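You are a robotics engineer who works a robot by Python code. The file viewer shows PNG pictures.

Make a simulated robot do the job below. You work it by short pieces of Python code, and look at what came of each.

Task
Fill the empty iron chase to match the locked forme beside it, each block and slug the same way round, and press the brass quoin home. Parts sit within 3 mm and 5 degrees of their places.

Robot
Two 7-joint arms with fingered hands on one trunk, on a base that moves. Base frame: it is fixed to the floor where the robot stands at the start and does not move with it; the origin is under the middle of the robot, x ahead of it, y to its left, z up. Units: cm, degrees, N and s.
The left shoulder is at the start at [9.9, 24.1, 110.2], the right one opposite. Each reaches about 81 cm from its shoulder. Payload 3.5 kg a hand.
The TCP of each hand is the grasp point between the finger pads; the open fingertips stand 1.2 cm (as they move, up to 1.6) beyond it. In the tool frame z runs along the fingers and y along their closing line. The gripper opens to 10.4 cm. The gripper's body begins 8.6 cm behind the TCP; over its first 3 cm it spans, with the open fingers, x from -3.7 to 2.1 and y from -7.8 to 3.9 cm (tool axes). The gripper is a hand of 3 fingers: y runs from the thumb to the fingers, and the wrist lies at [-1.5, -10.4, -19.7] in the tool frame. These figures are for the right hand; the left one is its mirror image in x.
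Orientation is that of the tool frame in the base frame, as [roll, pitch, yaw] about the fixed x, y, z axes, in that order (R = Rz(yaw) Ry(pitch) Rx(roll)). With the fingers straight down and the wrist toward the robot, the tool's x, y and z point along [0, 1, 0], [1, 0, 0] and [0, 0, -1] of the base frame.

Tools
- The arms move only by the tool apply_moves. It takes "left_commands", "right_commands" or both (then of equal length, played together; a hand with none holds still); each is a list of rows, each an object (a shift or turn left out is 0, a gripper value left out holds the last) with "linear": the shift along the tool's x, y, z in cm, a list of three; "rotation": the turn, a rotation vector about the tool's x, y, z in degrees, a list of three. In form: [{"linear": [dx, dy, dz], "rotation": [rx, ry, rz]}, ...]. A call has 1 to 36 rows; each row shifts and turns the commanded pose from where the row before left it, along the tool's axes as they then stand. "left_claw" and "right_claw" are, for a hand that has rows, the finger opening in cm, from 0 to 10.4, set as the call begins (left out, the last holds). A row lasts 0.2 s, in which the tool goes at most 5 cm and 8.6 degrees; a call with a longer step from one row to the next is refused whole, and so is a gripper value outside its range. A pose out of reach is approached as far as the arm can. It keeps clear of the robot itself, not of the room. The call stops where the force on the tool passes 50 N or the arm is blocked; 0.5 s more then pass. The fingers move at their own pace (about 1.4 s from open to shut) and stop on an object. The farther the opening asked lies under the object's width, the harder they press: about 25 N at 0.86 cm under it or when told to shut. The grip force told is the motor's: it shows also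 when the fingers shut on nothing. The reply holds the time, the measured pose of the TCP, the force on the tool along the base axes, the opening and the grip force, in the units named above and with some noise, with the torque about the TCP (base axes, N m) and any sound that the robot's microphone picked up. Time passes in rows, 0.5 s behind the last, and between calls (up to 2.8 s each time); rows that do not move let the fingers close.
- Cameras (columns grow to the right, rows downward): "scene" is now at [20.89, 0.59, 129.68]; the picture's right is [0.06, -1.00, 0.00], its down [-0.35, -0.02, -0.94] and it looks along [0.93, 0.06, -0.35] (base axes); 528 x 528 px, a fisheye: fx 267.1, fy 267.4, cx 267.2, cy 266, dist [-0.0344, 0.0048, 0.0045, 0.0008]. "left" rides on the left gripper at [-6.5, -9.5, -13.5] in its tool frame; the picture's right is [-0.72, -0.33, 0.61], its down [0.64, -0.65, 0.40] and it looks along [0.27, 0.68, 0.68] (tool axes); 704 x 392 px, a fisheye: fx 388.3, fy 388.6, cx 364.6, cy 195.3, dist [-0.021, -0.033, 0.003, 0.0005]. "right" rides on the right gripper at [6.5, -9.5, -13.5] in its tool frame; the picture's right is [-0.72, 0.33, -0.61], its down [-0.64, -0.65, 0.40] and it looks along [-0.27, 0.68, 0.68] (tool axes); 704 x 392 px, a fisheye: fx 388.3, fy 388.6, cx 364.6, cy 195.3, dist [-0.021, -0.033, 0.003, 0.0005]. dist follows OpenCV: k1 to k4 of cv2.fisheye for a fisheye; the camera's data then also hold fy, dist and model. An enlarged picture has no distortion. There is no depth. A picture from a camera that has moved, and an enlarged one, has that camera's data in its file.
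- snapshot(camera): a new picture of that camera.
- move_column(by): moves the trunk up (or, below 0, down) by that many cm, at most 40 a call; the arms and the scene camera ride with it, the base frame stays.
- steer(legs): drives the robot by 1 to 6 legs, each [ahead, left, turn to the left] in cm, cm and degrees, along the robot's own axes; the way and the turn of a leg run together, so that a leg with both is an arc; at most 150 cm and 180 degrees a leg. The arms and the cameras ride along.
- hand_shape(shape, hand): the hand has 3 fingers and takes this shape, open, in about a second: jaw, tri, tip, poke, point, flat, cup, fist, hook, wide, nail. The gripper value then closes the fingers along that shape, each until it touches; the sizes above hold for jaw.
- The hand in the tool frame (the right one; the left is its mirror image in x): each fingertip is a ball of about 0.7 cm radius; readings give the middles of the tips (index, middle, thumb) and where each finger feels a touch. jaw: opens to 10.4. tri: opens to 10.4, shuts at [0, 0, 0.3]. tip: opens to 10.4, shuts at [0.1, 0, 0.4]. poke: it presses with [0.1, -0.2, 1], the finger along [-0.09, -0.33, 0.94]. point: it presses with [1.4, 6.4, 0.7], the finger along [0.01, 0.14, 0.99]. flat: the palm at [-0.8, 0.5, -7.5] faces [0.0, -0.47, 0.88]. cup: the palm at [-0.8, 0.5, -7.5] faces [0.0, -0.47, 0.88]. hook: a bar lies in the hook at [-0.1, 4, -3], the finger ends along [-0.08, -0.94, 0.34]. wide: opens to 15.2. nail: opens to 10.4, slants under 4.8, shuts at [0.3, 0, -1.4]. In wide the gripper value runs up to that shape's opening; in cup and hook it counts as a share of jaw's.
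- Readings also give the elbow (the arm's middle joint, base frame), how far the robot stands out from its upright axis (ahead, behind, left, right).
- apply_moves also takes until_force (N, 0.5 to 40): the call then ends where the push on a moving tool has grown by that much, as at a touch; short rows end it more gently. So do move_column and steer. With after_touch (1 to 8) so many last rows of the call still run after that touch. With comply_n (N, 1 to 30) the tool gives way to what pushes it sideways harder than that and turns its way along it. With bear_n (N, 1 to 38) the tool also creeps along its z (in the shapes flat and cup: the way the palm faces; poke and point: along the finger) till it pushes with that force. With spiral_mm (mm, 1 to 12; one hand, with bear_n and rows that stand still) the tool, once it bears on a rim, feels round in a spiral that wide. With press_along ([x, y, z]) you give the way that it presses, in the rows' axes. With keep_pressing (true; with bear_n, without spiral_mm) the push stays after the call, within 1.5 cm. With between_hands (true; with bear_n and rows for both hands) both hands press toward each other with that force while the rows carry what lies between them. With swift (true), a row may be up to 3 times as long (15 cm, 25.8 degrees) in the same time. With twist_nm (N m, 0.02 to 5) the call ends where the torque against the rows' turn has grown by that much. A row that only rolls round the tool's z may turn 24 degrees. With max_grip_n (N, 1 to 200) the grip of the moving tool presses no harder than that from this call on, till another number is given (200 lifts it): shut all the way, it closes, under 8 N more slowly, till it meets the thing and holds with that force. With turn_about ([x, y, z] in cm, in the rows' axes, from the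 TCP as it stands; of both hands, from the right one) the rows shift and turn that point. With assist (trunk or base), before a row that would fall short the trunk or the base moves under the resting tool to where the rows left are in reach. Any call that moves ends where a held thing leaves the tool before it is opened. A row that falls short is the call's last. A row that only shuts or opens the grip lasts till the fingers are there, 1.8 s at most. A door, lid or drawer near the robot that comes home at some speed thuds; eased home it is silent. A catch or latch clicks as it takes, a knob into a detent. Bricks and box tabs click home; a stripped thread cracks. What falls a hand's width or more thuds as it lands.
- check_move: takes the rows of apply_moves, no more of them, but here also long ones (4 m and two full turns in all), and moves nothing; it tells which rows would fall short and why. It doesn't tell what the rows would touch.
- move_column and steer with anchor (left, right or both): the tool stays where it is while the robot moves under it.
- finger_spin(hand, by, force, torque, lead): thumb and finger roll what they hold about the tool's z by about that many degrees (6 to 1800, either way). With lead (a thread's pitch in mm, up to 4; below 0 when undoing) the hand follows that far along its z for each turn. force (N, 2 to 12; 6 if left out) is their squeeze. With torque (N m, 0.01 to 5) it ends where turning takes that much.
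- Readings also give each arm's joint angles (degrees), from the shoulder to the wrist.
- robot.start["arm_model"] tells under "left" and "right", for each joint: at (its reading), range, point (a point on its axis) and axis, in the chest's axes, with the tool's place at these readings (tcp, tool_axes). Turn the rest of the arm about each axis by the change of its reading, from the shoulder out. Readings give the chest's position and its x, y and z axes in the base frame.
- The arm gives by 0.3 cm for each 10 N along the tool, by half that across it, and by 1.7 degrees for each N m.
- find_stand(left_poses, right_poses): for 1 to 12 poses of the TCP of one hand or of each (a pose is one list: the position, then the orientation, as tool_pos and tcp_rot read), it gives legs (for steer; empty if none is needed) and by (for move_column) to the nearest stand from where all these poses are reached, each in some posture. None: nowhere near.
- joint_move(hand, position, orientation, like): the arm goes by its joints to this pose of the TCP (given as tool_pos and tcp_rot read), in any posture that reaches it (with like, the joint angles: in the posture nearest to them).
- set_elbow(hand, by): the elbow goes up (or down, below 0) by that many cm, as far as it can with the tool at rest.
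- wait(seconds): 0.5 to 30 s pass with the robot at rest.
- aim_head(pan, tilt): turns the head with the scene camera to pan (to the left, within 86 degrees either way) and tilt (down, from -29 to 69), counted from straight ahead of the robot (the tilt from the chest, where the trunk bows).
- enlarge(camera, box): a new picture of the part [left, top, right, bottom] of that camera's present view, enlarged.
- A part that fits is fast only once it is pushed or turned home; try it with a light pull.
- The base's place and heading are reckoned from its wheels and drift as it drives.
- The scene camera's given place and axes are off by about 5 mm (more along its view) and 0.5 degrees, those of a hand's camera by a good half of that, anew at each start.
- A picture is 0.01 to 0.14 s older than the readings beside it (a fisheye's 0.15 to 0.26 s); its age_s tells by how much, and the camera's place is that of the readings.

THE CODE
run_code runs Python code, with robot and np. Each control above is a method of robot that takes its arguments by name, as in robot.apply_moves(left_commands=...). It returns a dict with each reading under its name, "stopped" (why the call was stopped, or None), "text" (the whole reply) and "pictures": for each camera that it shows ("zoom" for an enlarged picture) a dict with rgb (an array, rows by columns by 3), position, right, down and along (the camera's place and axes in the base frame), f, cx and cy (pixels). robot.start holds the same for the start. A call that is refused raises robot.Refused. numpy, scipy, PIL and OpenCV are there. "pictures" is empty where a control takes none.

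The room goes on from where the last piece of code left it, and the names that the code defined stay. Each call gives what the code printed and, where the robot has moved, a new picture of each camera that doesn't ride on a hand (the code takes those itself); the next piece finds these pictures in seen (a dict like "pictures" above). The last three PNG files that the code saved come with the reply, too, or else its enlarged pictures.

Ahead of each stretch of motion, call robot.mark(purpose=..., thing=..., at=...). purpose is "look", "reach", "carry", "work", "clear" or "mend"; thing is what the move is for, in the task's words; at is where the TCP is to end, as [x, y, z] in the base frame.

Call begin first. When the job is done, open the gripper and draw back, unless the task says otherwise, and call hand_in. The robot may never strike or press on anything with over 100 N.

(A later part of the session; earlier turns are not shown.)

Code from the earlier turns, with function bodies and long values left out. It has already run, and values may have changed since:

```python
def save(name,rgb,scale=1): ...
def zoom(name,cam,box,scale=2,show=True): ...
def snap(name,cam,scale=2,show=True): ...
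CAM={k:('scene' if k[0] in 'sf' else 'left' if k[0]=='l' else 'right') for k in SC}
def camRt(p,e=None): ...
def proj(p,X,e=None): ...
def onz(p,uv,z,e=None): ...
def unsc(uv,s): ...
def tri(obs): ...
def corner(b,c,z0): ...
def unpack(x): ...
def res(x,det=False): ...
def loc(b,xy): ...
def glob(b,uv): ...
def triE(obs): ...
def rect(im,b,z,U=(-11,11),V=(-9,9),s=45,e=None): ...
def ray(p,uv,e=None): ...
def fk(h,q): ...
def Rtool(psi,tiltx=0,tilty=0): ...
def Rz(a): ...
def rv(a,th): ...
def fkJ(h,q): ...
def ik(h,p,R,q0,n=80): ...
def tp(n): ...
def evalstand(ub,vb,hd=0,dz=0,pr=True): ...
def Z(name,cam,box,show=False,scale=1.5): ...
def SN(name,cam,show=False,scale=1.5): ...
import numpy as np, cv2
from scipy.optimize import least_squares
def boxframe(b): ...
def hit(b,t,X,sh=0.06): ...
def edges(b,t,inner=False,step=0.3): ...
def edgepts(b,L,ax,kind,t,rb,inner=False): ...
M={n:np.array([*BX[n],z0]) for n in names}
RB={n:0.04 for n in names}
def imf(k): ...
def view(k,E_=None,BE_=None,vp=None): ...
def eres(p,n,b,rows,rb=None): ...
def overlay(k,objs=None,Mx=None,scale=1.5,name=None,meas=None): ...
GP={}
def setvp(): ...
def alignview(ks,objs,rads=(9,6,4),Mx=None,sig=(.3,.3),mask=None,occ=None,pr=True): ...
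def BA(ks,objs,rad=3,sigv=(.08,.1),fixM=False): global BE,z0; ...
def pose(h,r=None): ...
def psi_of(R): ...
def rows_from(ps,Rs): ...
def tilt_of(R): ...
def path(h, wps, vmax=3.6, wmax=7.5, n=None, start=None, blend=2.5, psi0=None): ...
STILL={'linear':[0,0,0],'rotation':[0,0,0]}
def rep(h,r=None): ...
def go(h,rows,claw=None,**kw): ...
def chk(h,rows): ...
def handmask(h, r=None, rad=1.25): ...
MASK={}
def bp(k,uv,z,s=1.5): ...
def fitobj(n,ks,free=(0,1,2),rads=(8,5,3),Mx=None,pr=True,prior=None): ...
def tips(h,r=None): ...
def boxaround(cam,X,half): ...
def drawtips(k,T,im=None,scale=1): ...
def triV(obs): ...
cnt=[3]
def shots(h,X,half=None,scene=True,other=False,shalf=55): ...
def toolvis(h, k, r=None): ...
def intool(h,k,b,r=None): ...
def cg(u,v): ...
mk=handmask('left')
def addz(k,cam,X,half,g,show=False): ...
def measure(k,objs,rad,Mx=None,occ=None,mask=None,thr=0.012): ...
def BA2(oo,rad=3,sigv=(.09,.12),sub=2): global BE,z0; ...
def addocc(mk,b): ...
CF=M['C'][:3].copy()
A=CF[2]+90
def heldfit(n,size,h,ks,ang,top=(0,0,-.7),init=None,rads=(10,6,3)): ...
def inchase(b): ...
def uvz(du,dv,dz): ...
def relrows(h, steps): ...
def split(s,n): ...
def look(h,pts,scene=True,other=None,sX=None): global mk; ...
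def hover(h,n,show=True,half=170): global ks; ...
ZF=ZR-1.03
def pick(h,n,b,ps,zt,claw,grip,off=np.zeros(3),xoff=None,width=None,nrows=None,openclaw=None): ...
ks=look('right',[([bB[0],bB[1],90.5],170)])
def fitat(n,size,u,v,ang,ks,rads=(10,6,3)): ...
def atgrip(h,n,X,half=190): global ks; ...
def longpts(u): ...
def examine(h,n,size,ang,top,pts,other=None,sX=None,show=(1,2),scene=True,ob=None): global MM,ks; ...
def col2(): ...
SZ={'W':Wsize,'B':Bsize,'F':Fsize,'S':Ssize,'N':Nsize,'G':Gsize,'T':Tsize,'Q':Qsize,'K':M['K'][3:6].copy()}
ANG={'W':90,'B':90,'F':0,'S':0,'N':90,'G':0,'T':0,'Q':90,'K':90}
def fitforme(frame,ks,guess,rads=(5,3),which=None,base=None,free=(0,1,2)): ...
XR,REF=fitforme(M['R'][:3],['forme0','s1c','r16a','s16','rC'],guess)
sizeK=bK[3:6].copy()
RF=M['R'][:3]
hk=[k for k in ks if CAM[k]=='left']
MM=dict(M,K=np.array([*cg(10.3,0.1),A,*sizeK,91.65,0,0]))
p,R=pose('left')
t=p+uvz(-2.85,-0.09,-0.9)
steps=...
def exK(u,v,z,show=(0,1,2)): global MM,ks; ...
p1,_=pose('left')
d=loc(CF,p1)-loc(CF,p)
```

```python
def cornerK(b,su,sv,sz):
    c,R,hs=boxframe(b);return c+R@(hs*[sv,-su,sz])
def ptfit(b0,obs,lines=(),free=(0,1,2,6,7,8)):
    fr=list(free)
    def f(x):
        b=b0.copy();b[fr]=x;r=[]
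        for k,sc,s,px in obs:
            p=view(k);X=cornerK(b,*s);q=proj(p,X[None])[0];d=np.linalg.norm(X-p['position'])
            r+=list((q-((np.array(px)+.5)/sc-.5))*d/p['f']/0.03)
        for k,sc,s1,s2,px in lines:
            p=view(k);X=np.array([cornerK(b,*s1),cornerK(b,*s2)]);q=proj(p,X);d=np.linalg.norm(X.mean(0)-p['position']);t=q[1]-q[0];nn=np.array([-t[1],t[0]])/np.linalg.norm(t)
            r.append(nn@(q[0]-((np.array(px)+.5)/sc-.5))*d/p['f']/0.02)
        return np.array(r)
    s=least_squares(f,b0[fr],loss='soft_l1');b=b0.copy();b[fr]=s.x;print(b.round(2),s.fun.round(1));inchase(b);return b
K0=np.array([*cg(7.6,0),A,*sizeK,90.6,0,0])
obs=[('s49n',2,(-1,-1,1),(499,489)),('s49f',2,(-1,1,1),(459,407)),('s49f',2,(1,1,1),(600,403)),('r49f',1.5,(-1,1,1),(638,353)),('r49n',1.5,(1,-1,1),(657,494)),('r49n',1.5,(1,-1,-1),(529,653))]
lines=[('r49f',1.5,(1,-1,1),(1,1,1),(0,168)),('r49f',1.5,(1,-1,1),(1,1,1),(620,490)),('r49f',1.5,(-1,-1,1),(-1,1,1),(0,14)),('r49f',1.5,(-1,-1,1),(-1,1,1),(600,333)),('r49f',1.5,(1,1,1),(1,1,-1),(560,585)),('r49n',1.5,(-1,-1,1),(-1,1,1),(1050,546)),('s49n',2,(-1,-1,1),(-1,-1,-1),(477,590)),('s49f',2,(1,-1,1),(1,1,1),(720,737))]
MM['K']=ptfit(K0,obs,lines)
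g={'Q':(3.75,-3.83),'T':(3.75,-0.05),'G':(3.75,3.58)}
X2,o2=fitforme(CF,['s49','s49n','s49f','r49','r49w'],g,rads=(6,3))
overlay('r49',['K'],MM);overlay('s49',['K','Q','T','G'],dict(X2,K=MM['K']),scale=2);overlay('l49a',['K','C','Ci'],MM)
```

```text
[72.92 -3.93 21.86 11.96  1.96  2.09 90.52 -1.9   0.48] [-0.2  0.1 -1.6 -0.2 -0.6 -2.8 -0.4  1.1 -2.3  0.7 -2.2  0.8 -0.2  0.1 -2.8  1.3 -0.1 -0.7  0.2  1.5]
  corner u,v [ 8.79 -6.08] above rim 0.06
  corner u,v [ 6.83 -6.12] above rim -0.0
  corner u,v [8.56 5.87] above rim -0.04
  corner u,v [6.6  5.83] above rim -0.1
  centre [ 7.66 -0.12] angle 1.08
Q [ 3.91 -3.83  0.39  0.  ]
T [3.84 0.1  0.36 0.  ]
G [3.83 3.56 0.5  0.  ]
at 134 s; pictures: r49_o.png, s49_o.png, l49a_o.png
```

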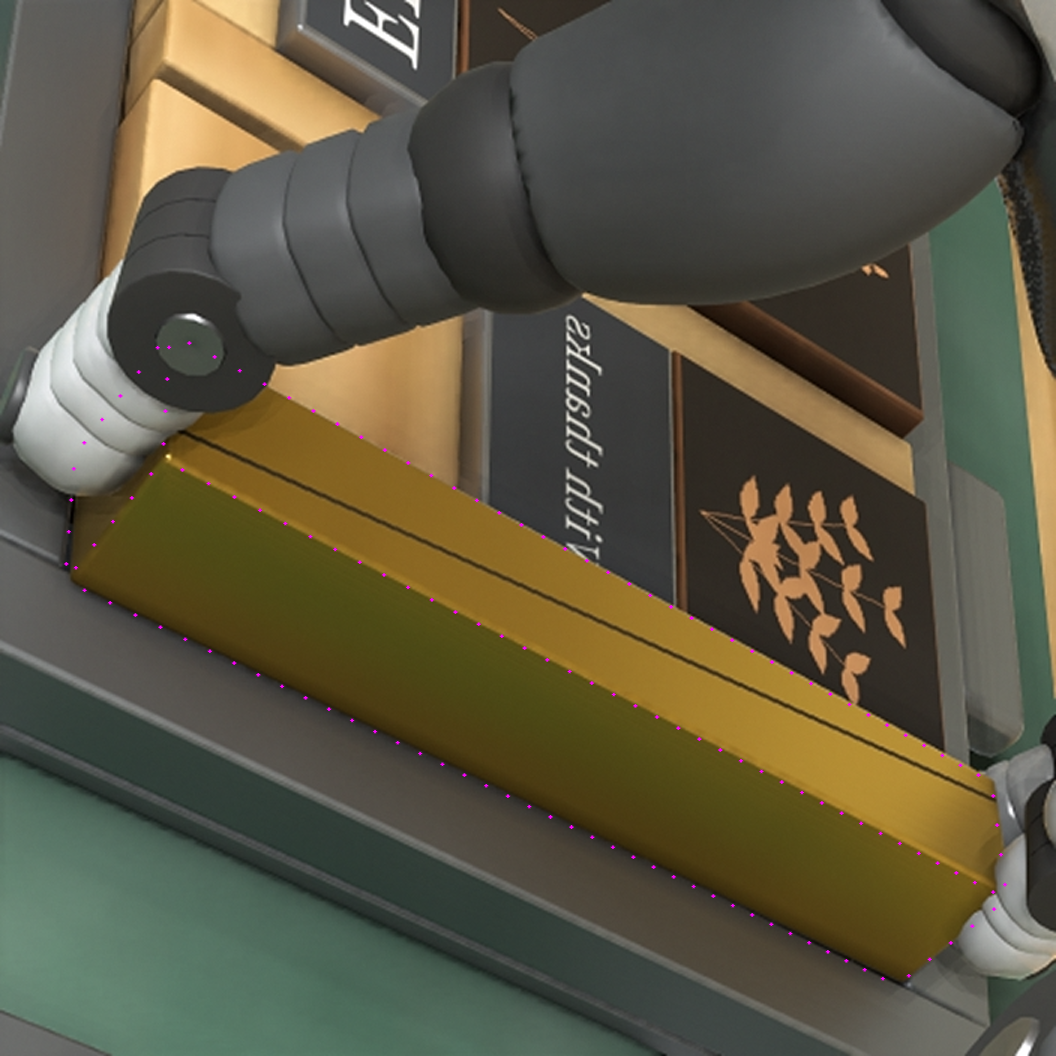

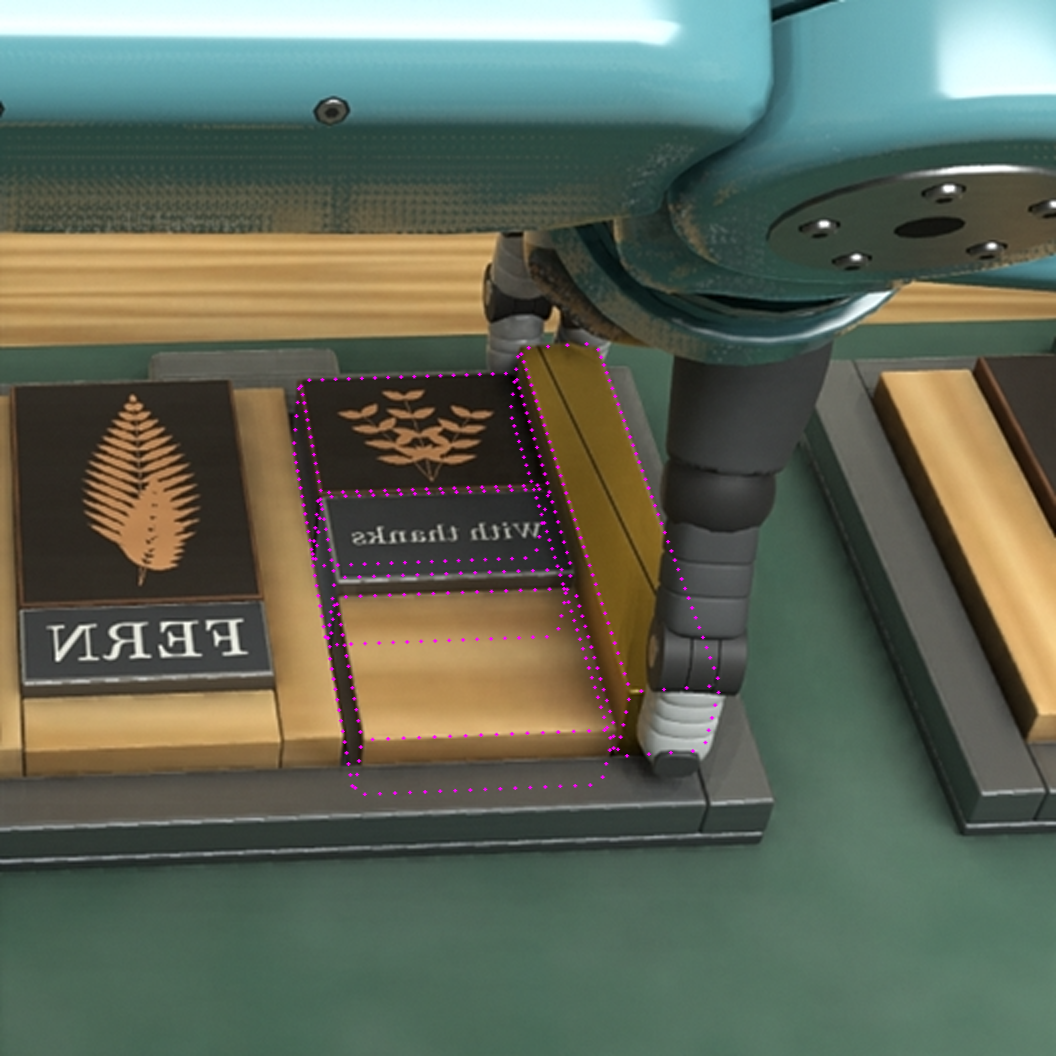

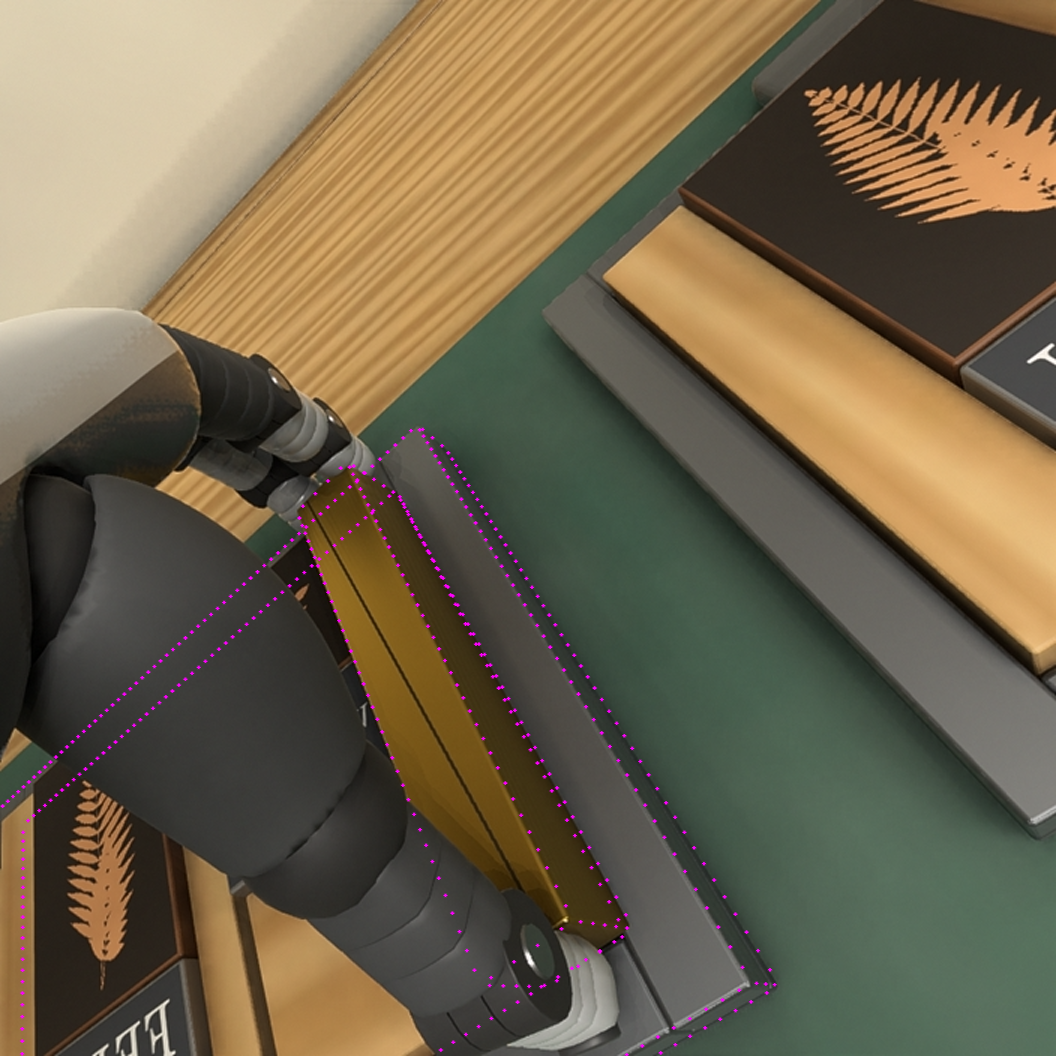

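```python
p,R=pose('left');t=p+uvz(-0.32,0,-0.15)
robot.mark(purpose='carry',thing='brass quoin',at=[float(x) for x in t])
steps=[(-0.11,0,0,0,0,0.25),(-0.11,0,0,0,0,0.25),(-0.1,0,-0.03,0,0,0.2),(0,0,-0.12),(0,0,0),(0,0,0)]
r=go('left',relrows('left',steps),until_force=9)
def lookK(u=7.5,z=91.5):
    global ks
    ks=look('left',[([*cg(u+1,0),90.8],195)],scene=True,other='right',sX=[*cg(4,0),91]);i=cnt[0]
    for k,cam,X,half in [(f'r{i}w','right',[*cg(0,0),90.5],130),(f'r{i}n','right',[*cg(u,-6),z-0.8],25),(f's{i}n','scene',[*cg(u,-5),z-0.8],22),(f's{i}f','scene',[*cg(u,5),z-0.8],22),(f'r{i}f','right',[*cg(u,6),z-0.8],25)]:
        addz(k,cam,X,half,cam+str(i));ks.append(k)
    K0=np.array([*cg(u,0),A,*sizeK,z-2.09]);ob=[o for o in M if o!='Rin']
    for k in ks: MASK[k]=addocc(mk,K0)
    alignview([k for k in ks if CAM[k]=='scene'],ob,rads=(4,3),sig=(.03,.03));alignview([k for k in ks if CAM[k]=='right'],ob,rads=(5,3),sig=(.08,.05))
    for k in ks: MASK[k]=mk
    return i
i=lookK(7.5,92.5)
X2,o2=fitforme(CF,[f's{i}',f's{i}n',f's{i}f',f'r{i}',f'r{i}w'],{'Q':(3.7,-3.83),'T':(3.7,-0.05),'G':(3.7,3.58)},rads=(6,3))
overlay(f's{i}',['Ci'],scale=2);overlay(f'r{i}n',['Ci']);overlay(f'r{i}f',['Ci'])
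```

```text
left t 135.8 stop None pos [72.73 -3.47 91.64] psi 20.6 tilt [-0.4 -0.3] F [0.9, -3.0, -0.9] T [0.01, 0.0, 0.0] open 11.99 grip 19.9 
  tips [[-0.69, 6.48, -0.14], [1.01, 6.55, 0.05], [-0.02, -6.46, -0.2]] q [107.2, -0.9, -93.0, 81.0, 57.4, -88.2, 92.1]
  | left_mean force: [1.52, -2.13, -0.5]
  | left_touch: [[-0.72, 6.01, -0.81], [0.99, 6.02, -0.06], [-0.08, -5.85, -0.72]]
  | right_mean force: [0.08, 0.03, -0.23]
  | left joints allow a turn about the tool's z of: [120.0, -50.0]
scene50 [ 0.07  0.01  0.17 -0.05 -0.01 -0.05] 844 0.16
right50 [-0.13  0.2   0.01 -0.16  0.04 -0.14] 979 0.15
Q [ 3.52 -3.82  0.25  0.  ]
T [3.8  0.1  0.17 0.  ]
G [3.56 3.57 0.45 0.  ]
at 136 s; pictures: scene, s50_o.png, r50n_o.png, r50f_o.png
```

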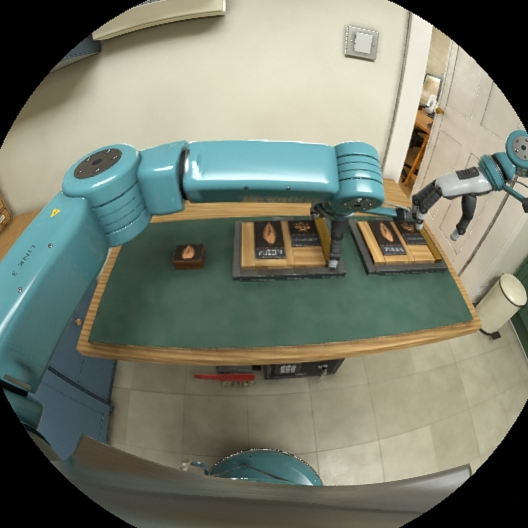

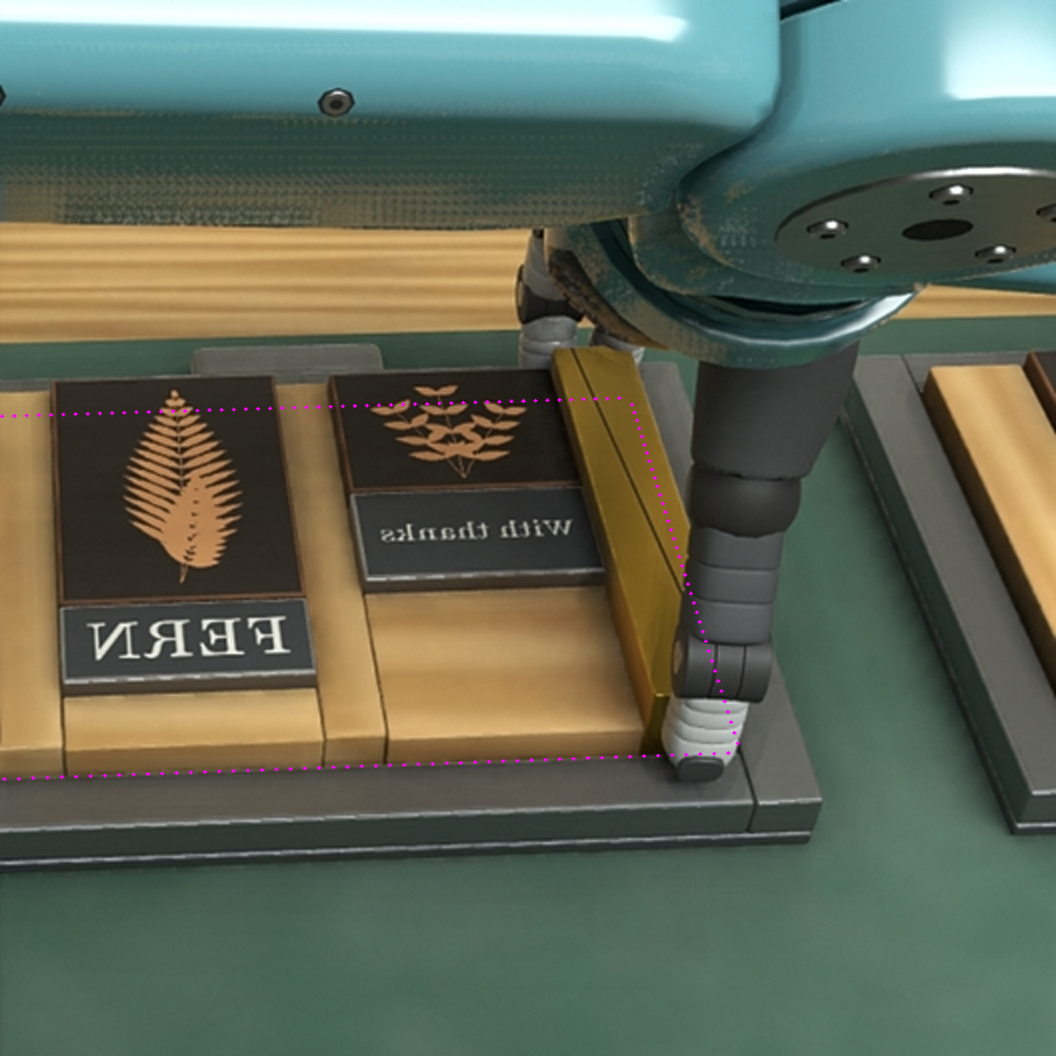

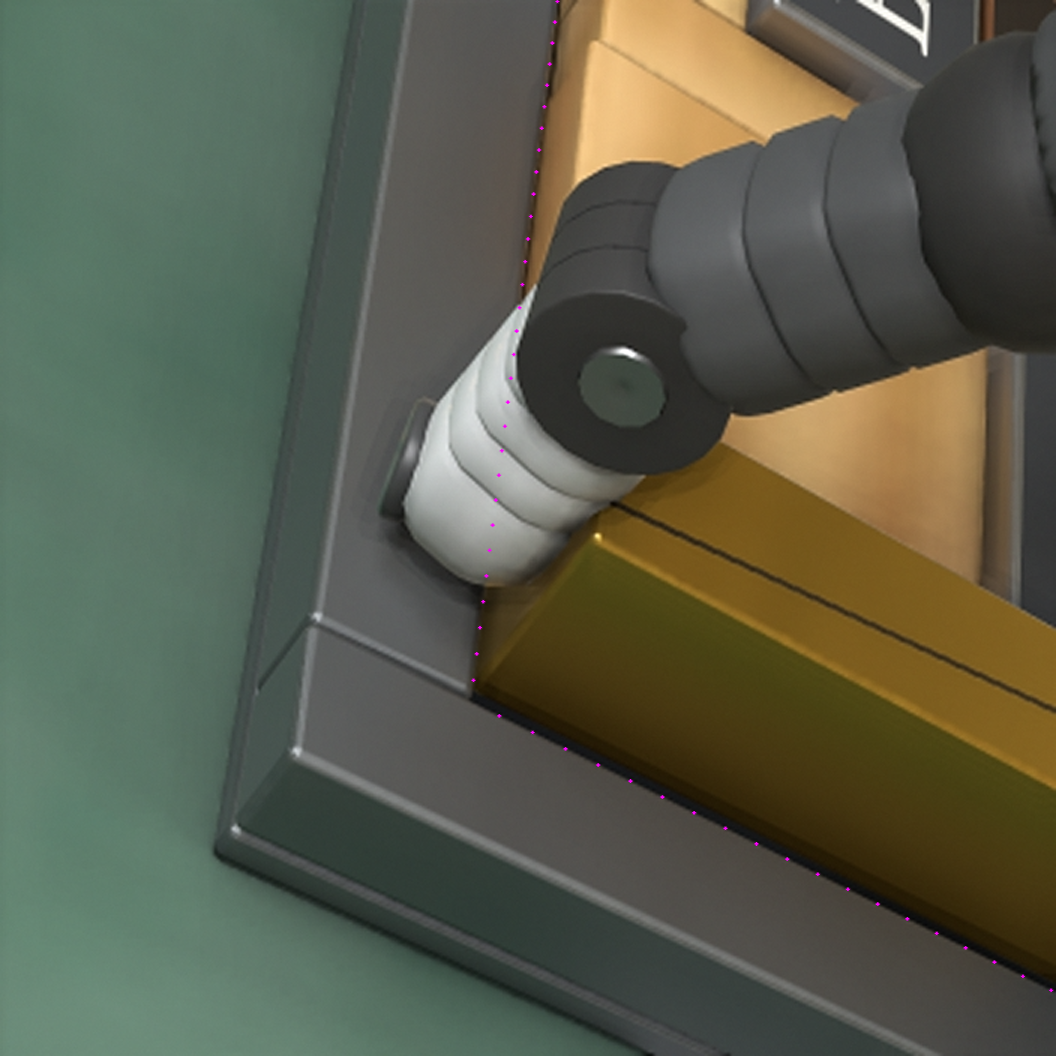

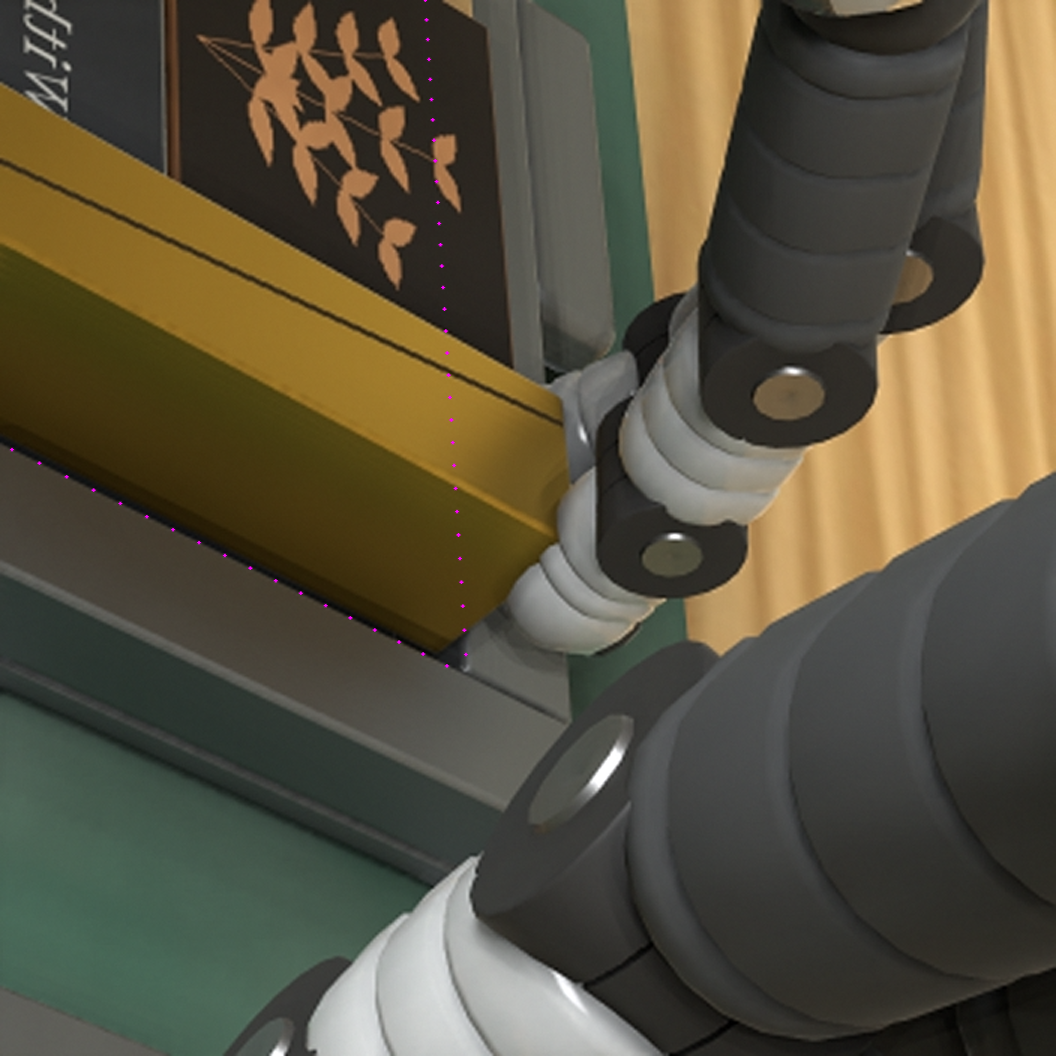

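```python
p,R=pose('left');t=p+uvz(0.1,0.04,-0.7)
robot.mark(purpose='carry',thing='brass quoin',at=[float(x) for x in t])
steps=[(0.05,0.02,-0.1),(0.05,0.02,-0.1)]+split((0,0,-0.7),7)
r=go('left',relrows('left',steps),until_force=6)
i=lookK(7.45,92.0)
overlay(f's{i}',['Ci'],scale=2);overlay(f'r{i}n',['Ci']);overlay(f'r{i}f',['Ci'])
```

```text
left t 138.0 stop stopped in row 8 (left hand): the force on the tool changed by as much as was asked; the commanded pose now lies on the row's line, as far along as the tool got pos [72.87 -3.46 91.39] psi 20.7 tilt [-0.9 -0.1] F [0.0, -0.3, 0.3] T [0.11, -0.18, 0.11] open 12.02 grip 19.8 
  tips [[-0.63, 6.51, -0.19], [1.01, 6.55, 0.05], [0.1, -6.44, -0.23]] q [106.9, -1.3, -93.4, 80.9, 56.6, -88.2, 92.4]
  | left_touch: [[-0.72, 5.99, -0.8], [1.01, 6.17, 0.22], [0.01, -5.85, -0.69]]
  | left joints allow a turn about the tool's z of: [120.0, -50.0]
  | stopped in row 8 (left hand): the force on the tool changed by as much as was asked; the commanded pose now lies on the row's line, as far along as the tool got
scene51 [ 0.08  0.    0.19 -0.06  0.   -0.06] 825 0.2
right51 [-0.13  0.18  0.02 -0.13  0.03 -0.13] 970 0.13
at 138 s; pictures: scene, s51_o.png, r51n_o.png, r51f_o.png
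```

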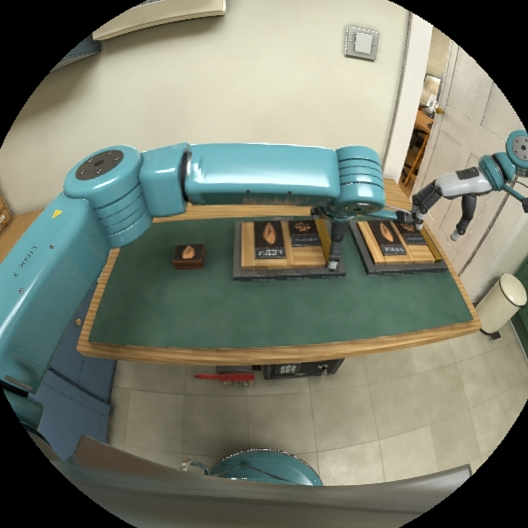

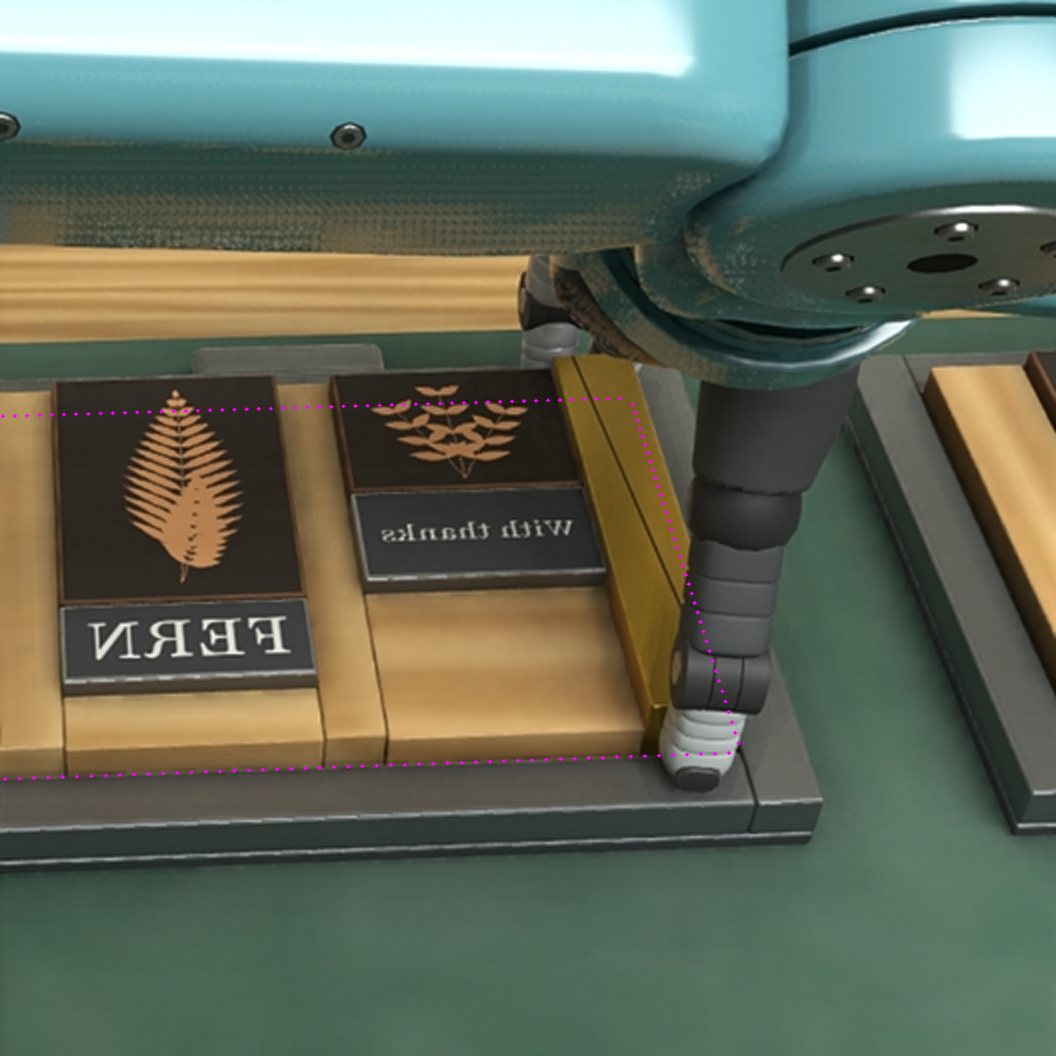

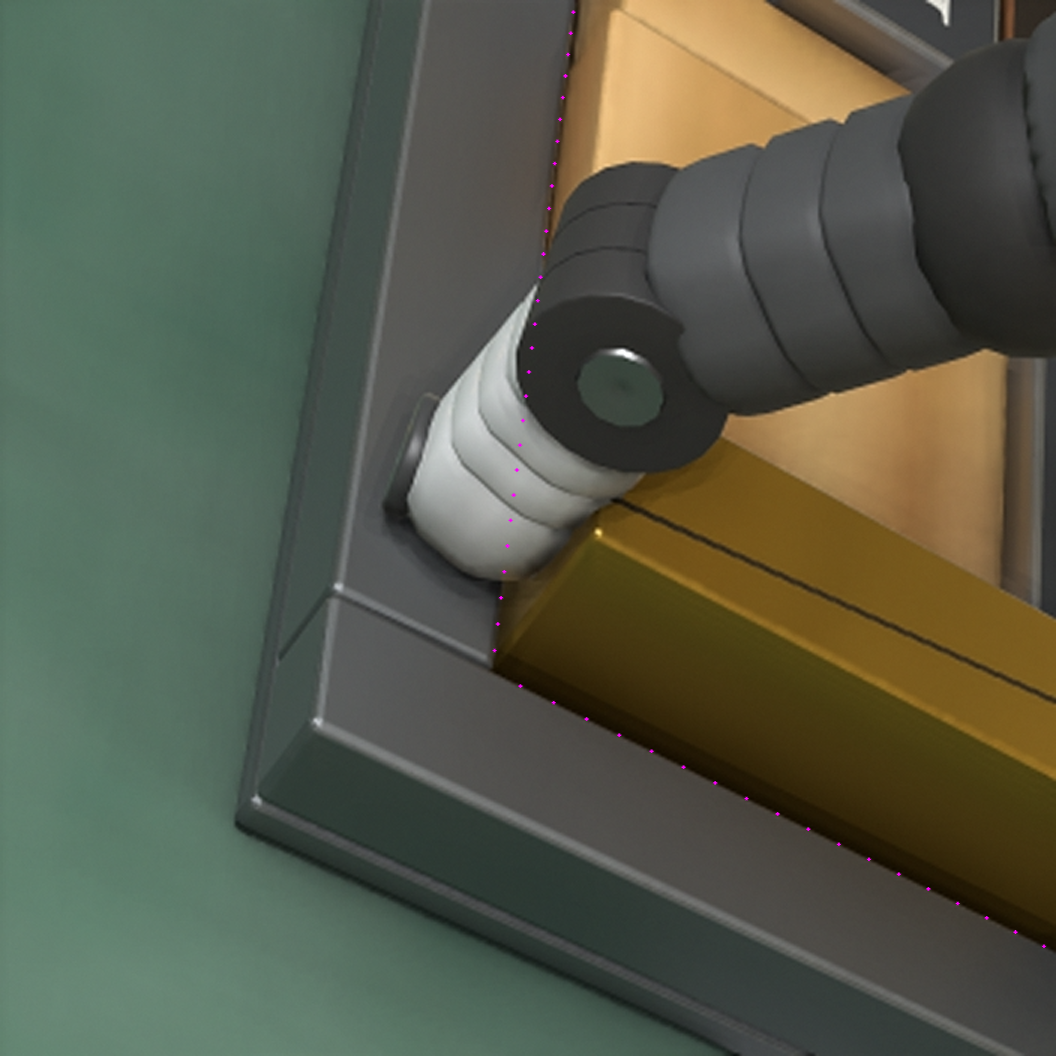

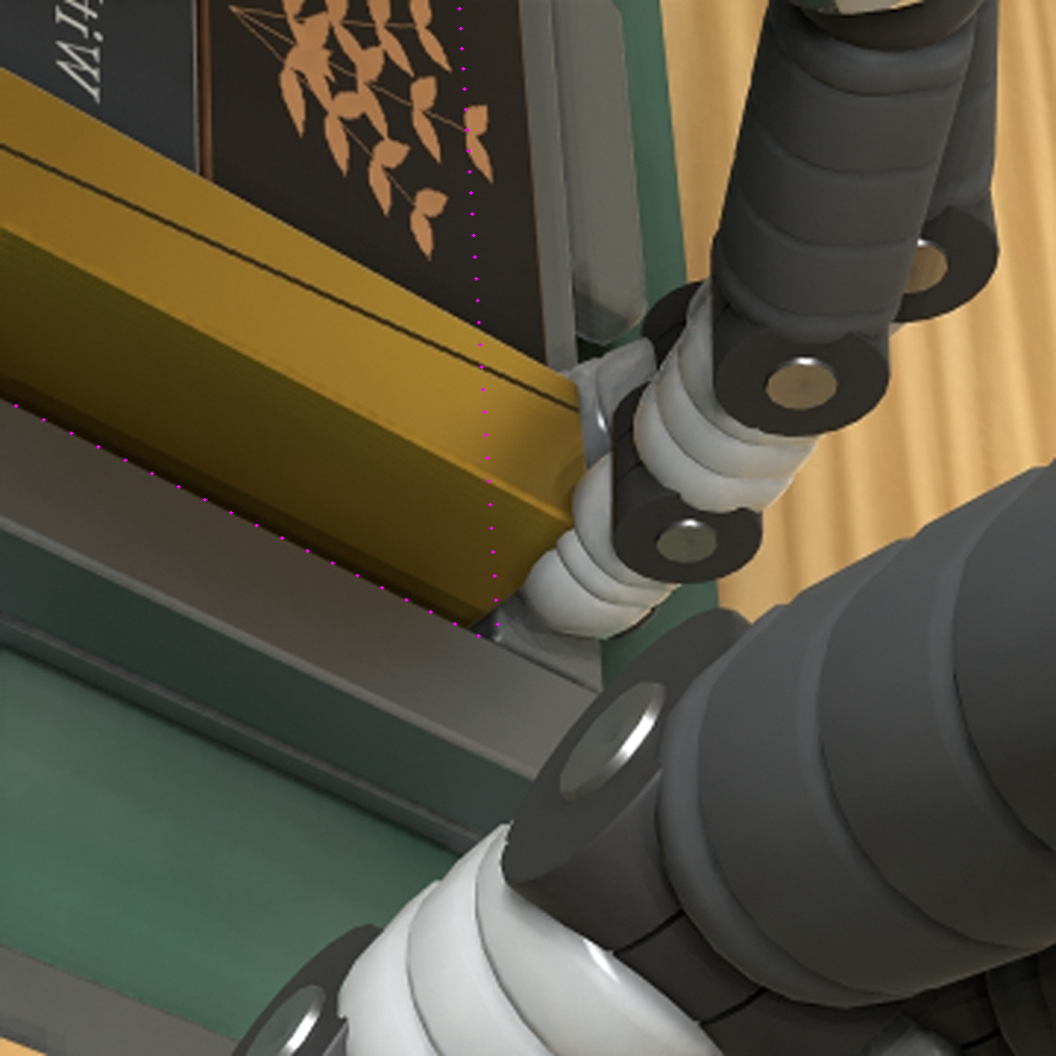

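```python
p,R=pose('left');t=p+[0,0,3.2]
robot.mark(purpose='clear',thing='brass quoin',at=[float(x) for x in t])
rows=[STILL,STILL,STILL]+relrows('left',[(0,0,0.3),(0,0,0.8),(0,0,1.1),(0,0,0.7),(0,0,0.3)])
r=go('left',rows,claw=13.2)
i=lookK(7.45,91.8)
overlay(f's{i}',['Ci'],scale=2);overlay(f'r{i}n',['Ci']);overlay(f'r{i}',['Ci'])
```

```text
left t 140.7 stop None pos [72.72 -3.5  94.43] psi 20.4 tilt [-0.6 -0.4] F [-0.3, 1.2, -1.0] T [0.01, -0.01, -0.02] open 13.34 grip 0.1 
  tips [[-0.81, 7.26, -0.72], [1.1, 7.28, -0.45], [0.02, -7.3, -0.77]] q [109.4, -1.2, -90.4, 80.4, 59.0, -90.5, 90.0]
  | left joints allow a turn about the tool's z of: [120.0, -50.0]
scene52 [ 0.08  0.09  0.25 -0.16  0.   -0.04] 796 0.2
right52 [-0.15  0.12 -0.09 -0.07 -0.   -0.1 ] 1198 0.21
at 141 s; pictures: scene, s52_o.png, r52n_o.png, r52_o.png
```

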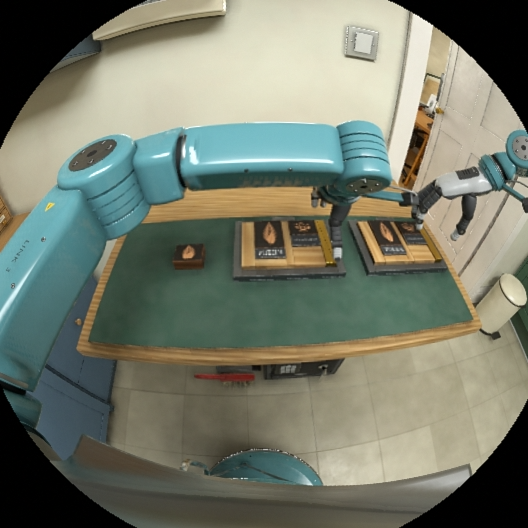

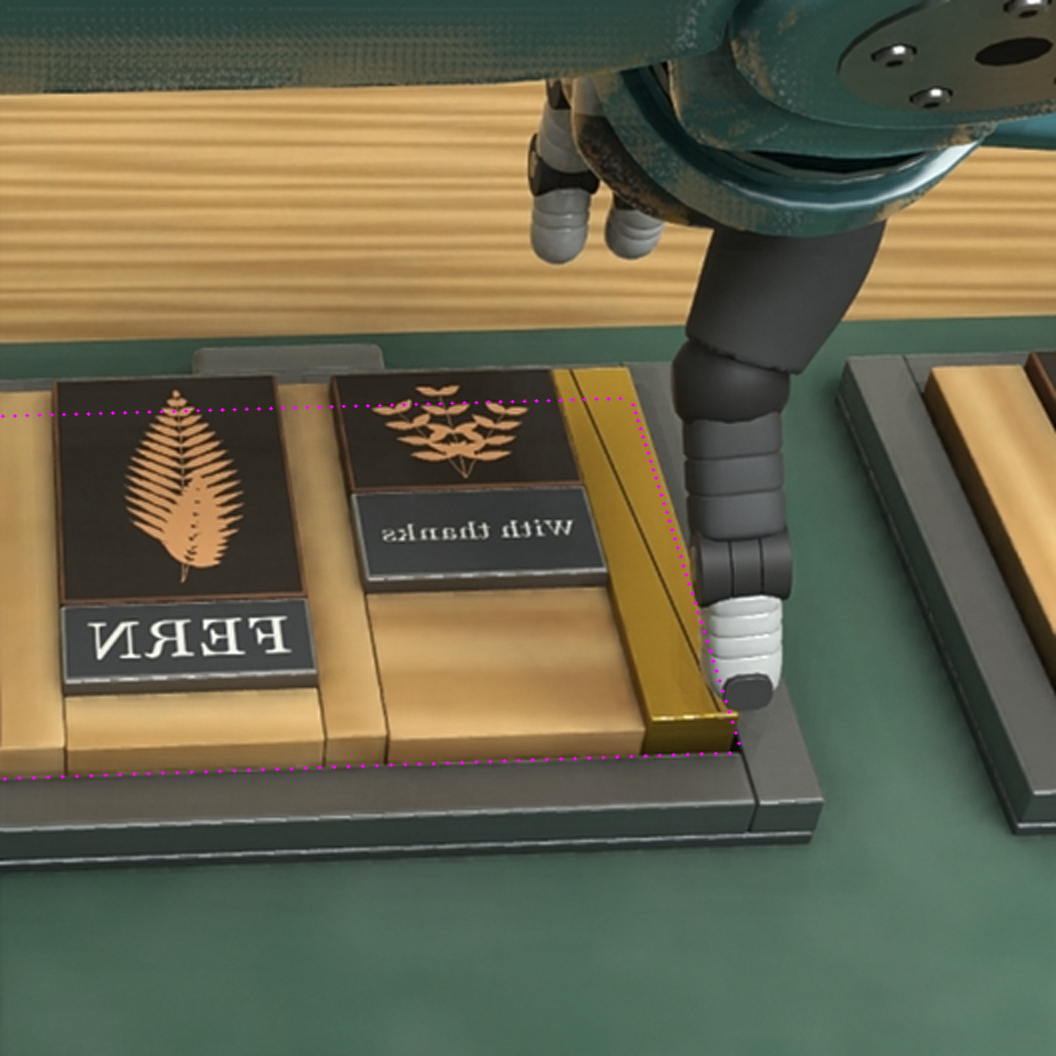

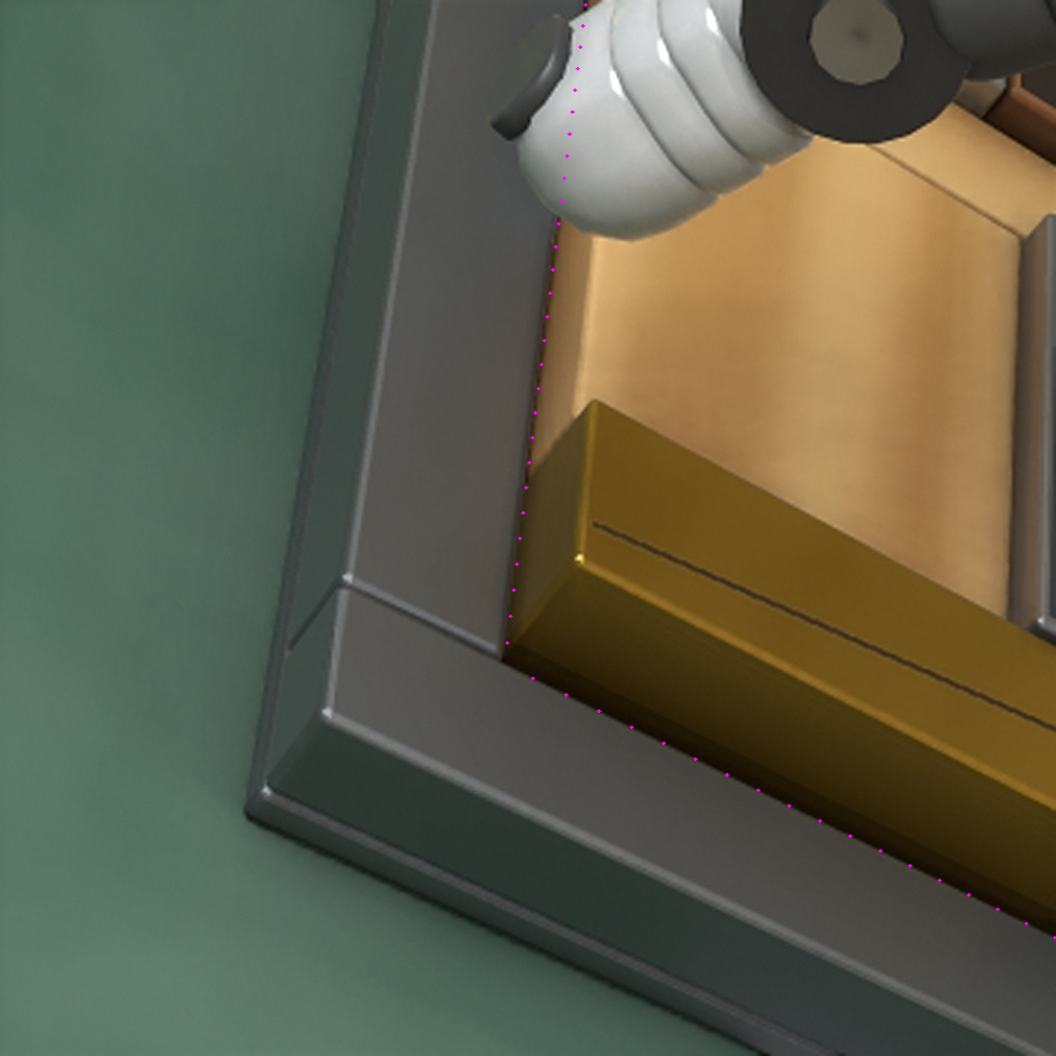

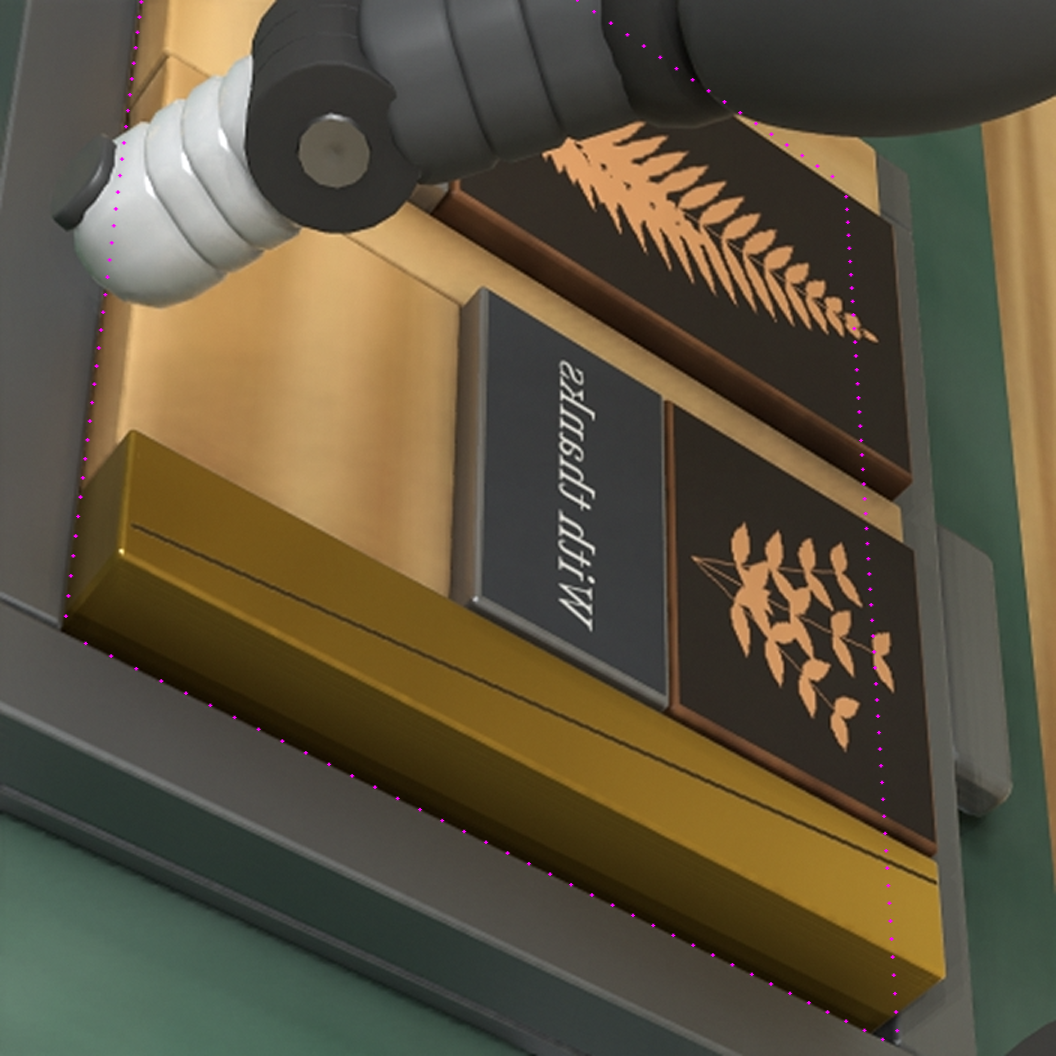

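```python
overlay(f'r{i}f',['Ci']);overlay(f's{i}n',['Ci'],scale=2)
g={'W':(-7.31,0),'B':(-3.33,1.84),'F':(-3.35,-3.29),'S':(-3.37,-5.29),'N':(0.1,0.03),'Q':(3.55,-3.83),'T':(3.55,-0.1),'G':(3.55,3.58),'K':(7.38,-0.05)}
kk=[f's{i}',f's{i}n',f's{i}f',f'r{i}',f'r{i}w',f'r{i}n',f'r{i}f']
X2,o2=fitforme(CF,kk,g,rads=(6,3))
X3,o3=fitforme(CF,kk,g,rads=(8,5,3),which=['K'],free=(0,1,2,6))
overlay(f'r{i}',['K','T','G','Q'],X3)
```

```text
W [-7.3  -0.    0.16  0.  ]
B [-3.38  1.85  0.07  0.  ]
F [-3.41 -3.22  1.12  0.  ]
S [-3.34 -5.26  0.11  0.  ]
N [0.09 0.02 0.12 0.  ]
Q [ 3.51 -3.85  0.03  0.  ]
T [ 3.57  0.09 -0.04  0.  ]
G [3.51 3.57 0.17 0.  ]
K [7.24 0.01 0.39 0.  ]
W [-7.31  0.    0.    0.  ]
B [-3.33  1.84  0.    0.  ]
F [-3.35 -3.29  0.    0.  ]
S [-3.37 -5.29  0.    0.  ]
N [0.1  0.03 0.   0.  ]
Q [ 3.55 -3.83  0.    0.  ]
T [ 3.55 -0.1   0.    0.  ]
G [3.55 3.58 0.   0.  ]
K [ 7.33 -0.07  0.36  0.08]
at 141 s; pictures: r52f_o.png, s52n_o.png, r52_o.png
```

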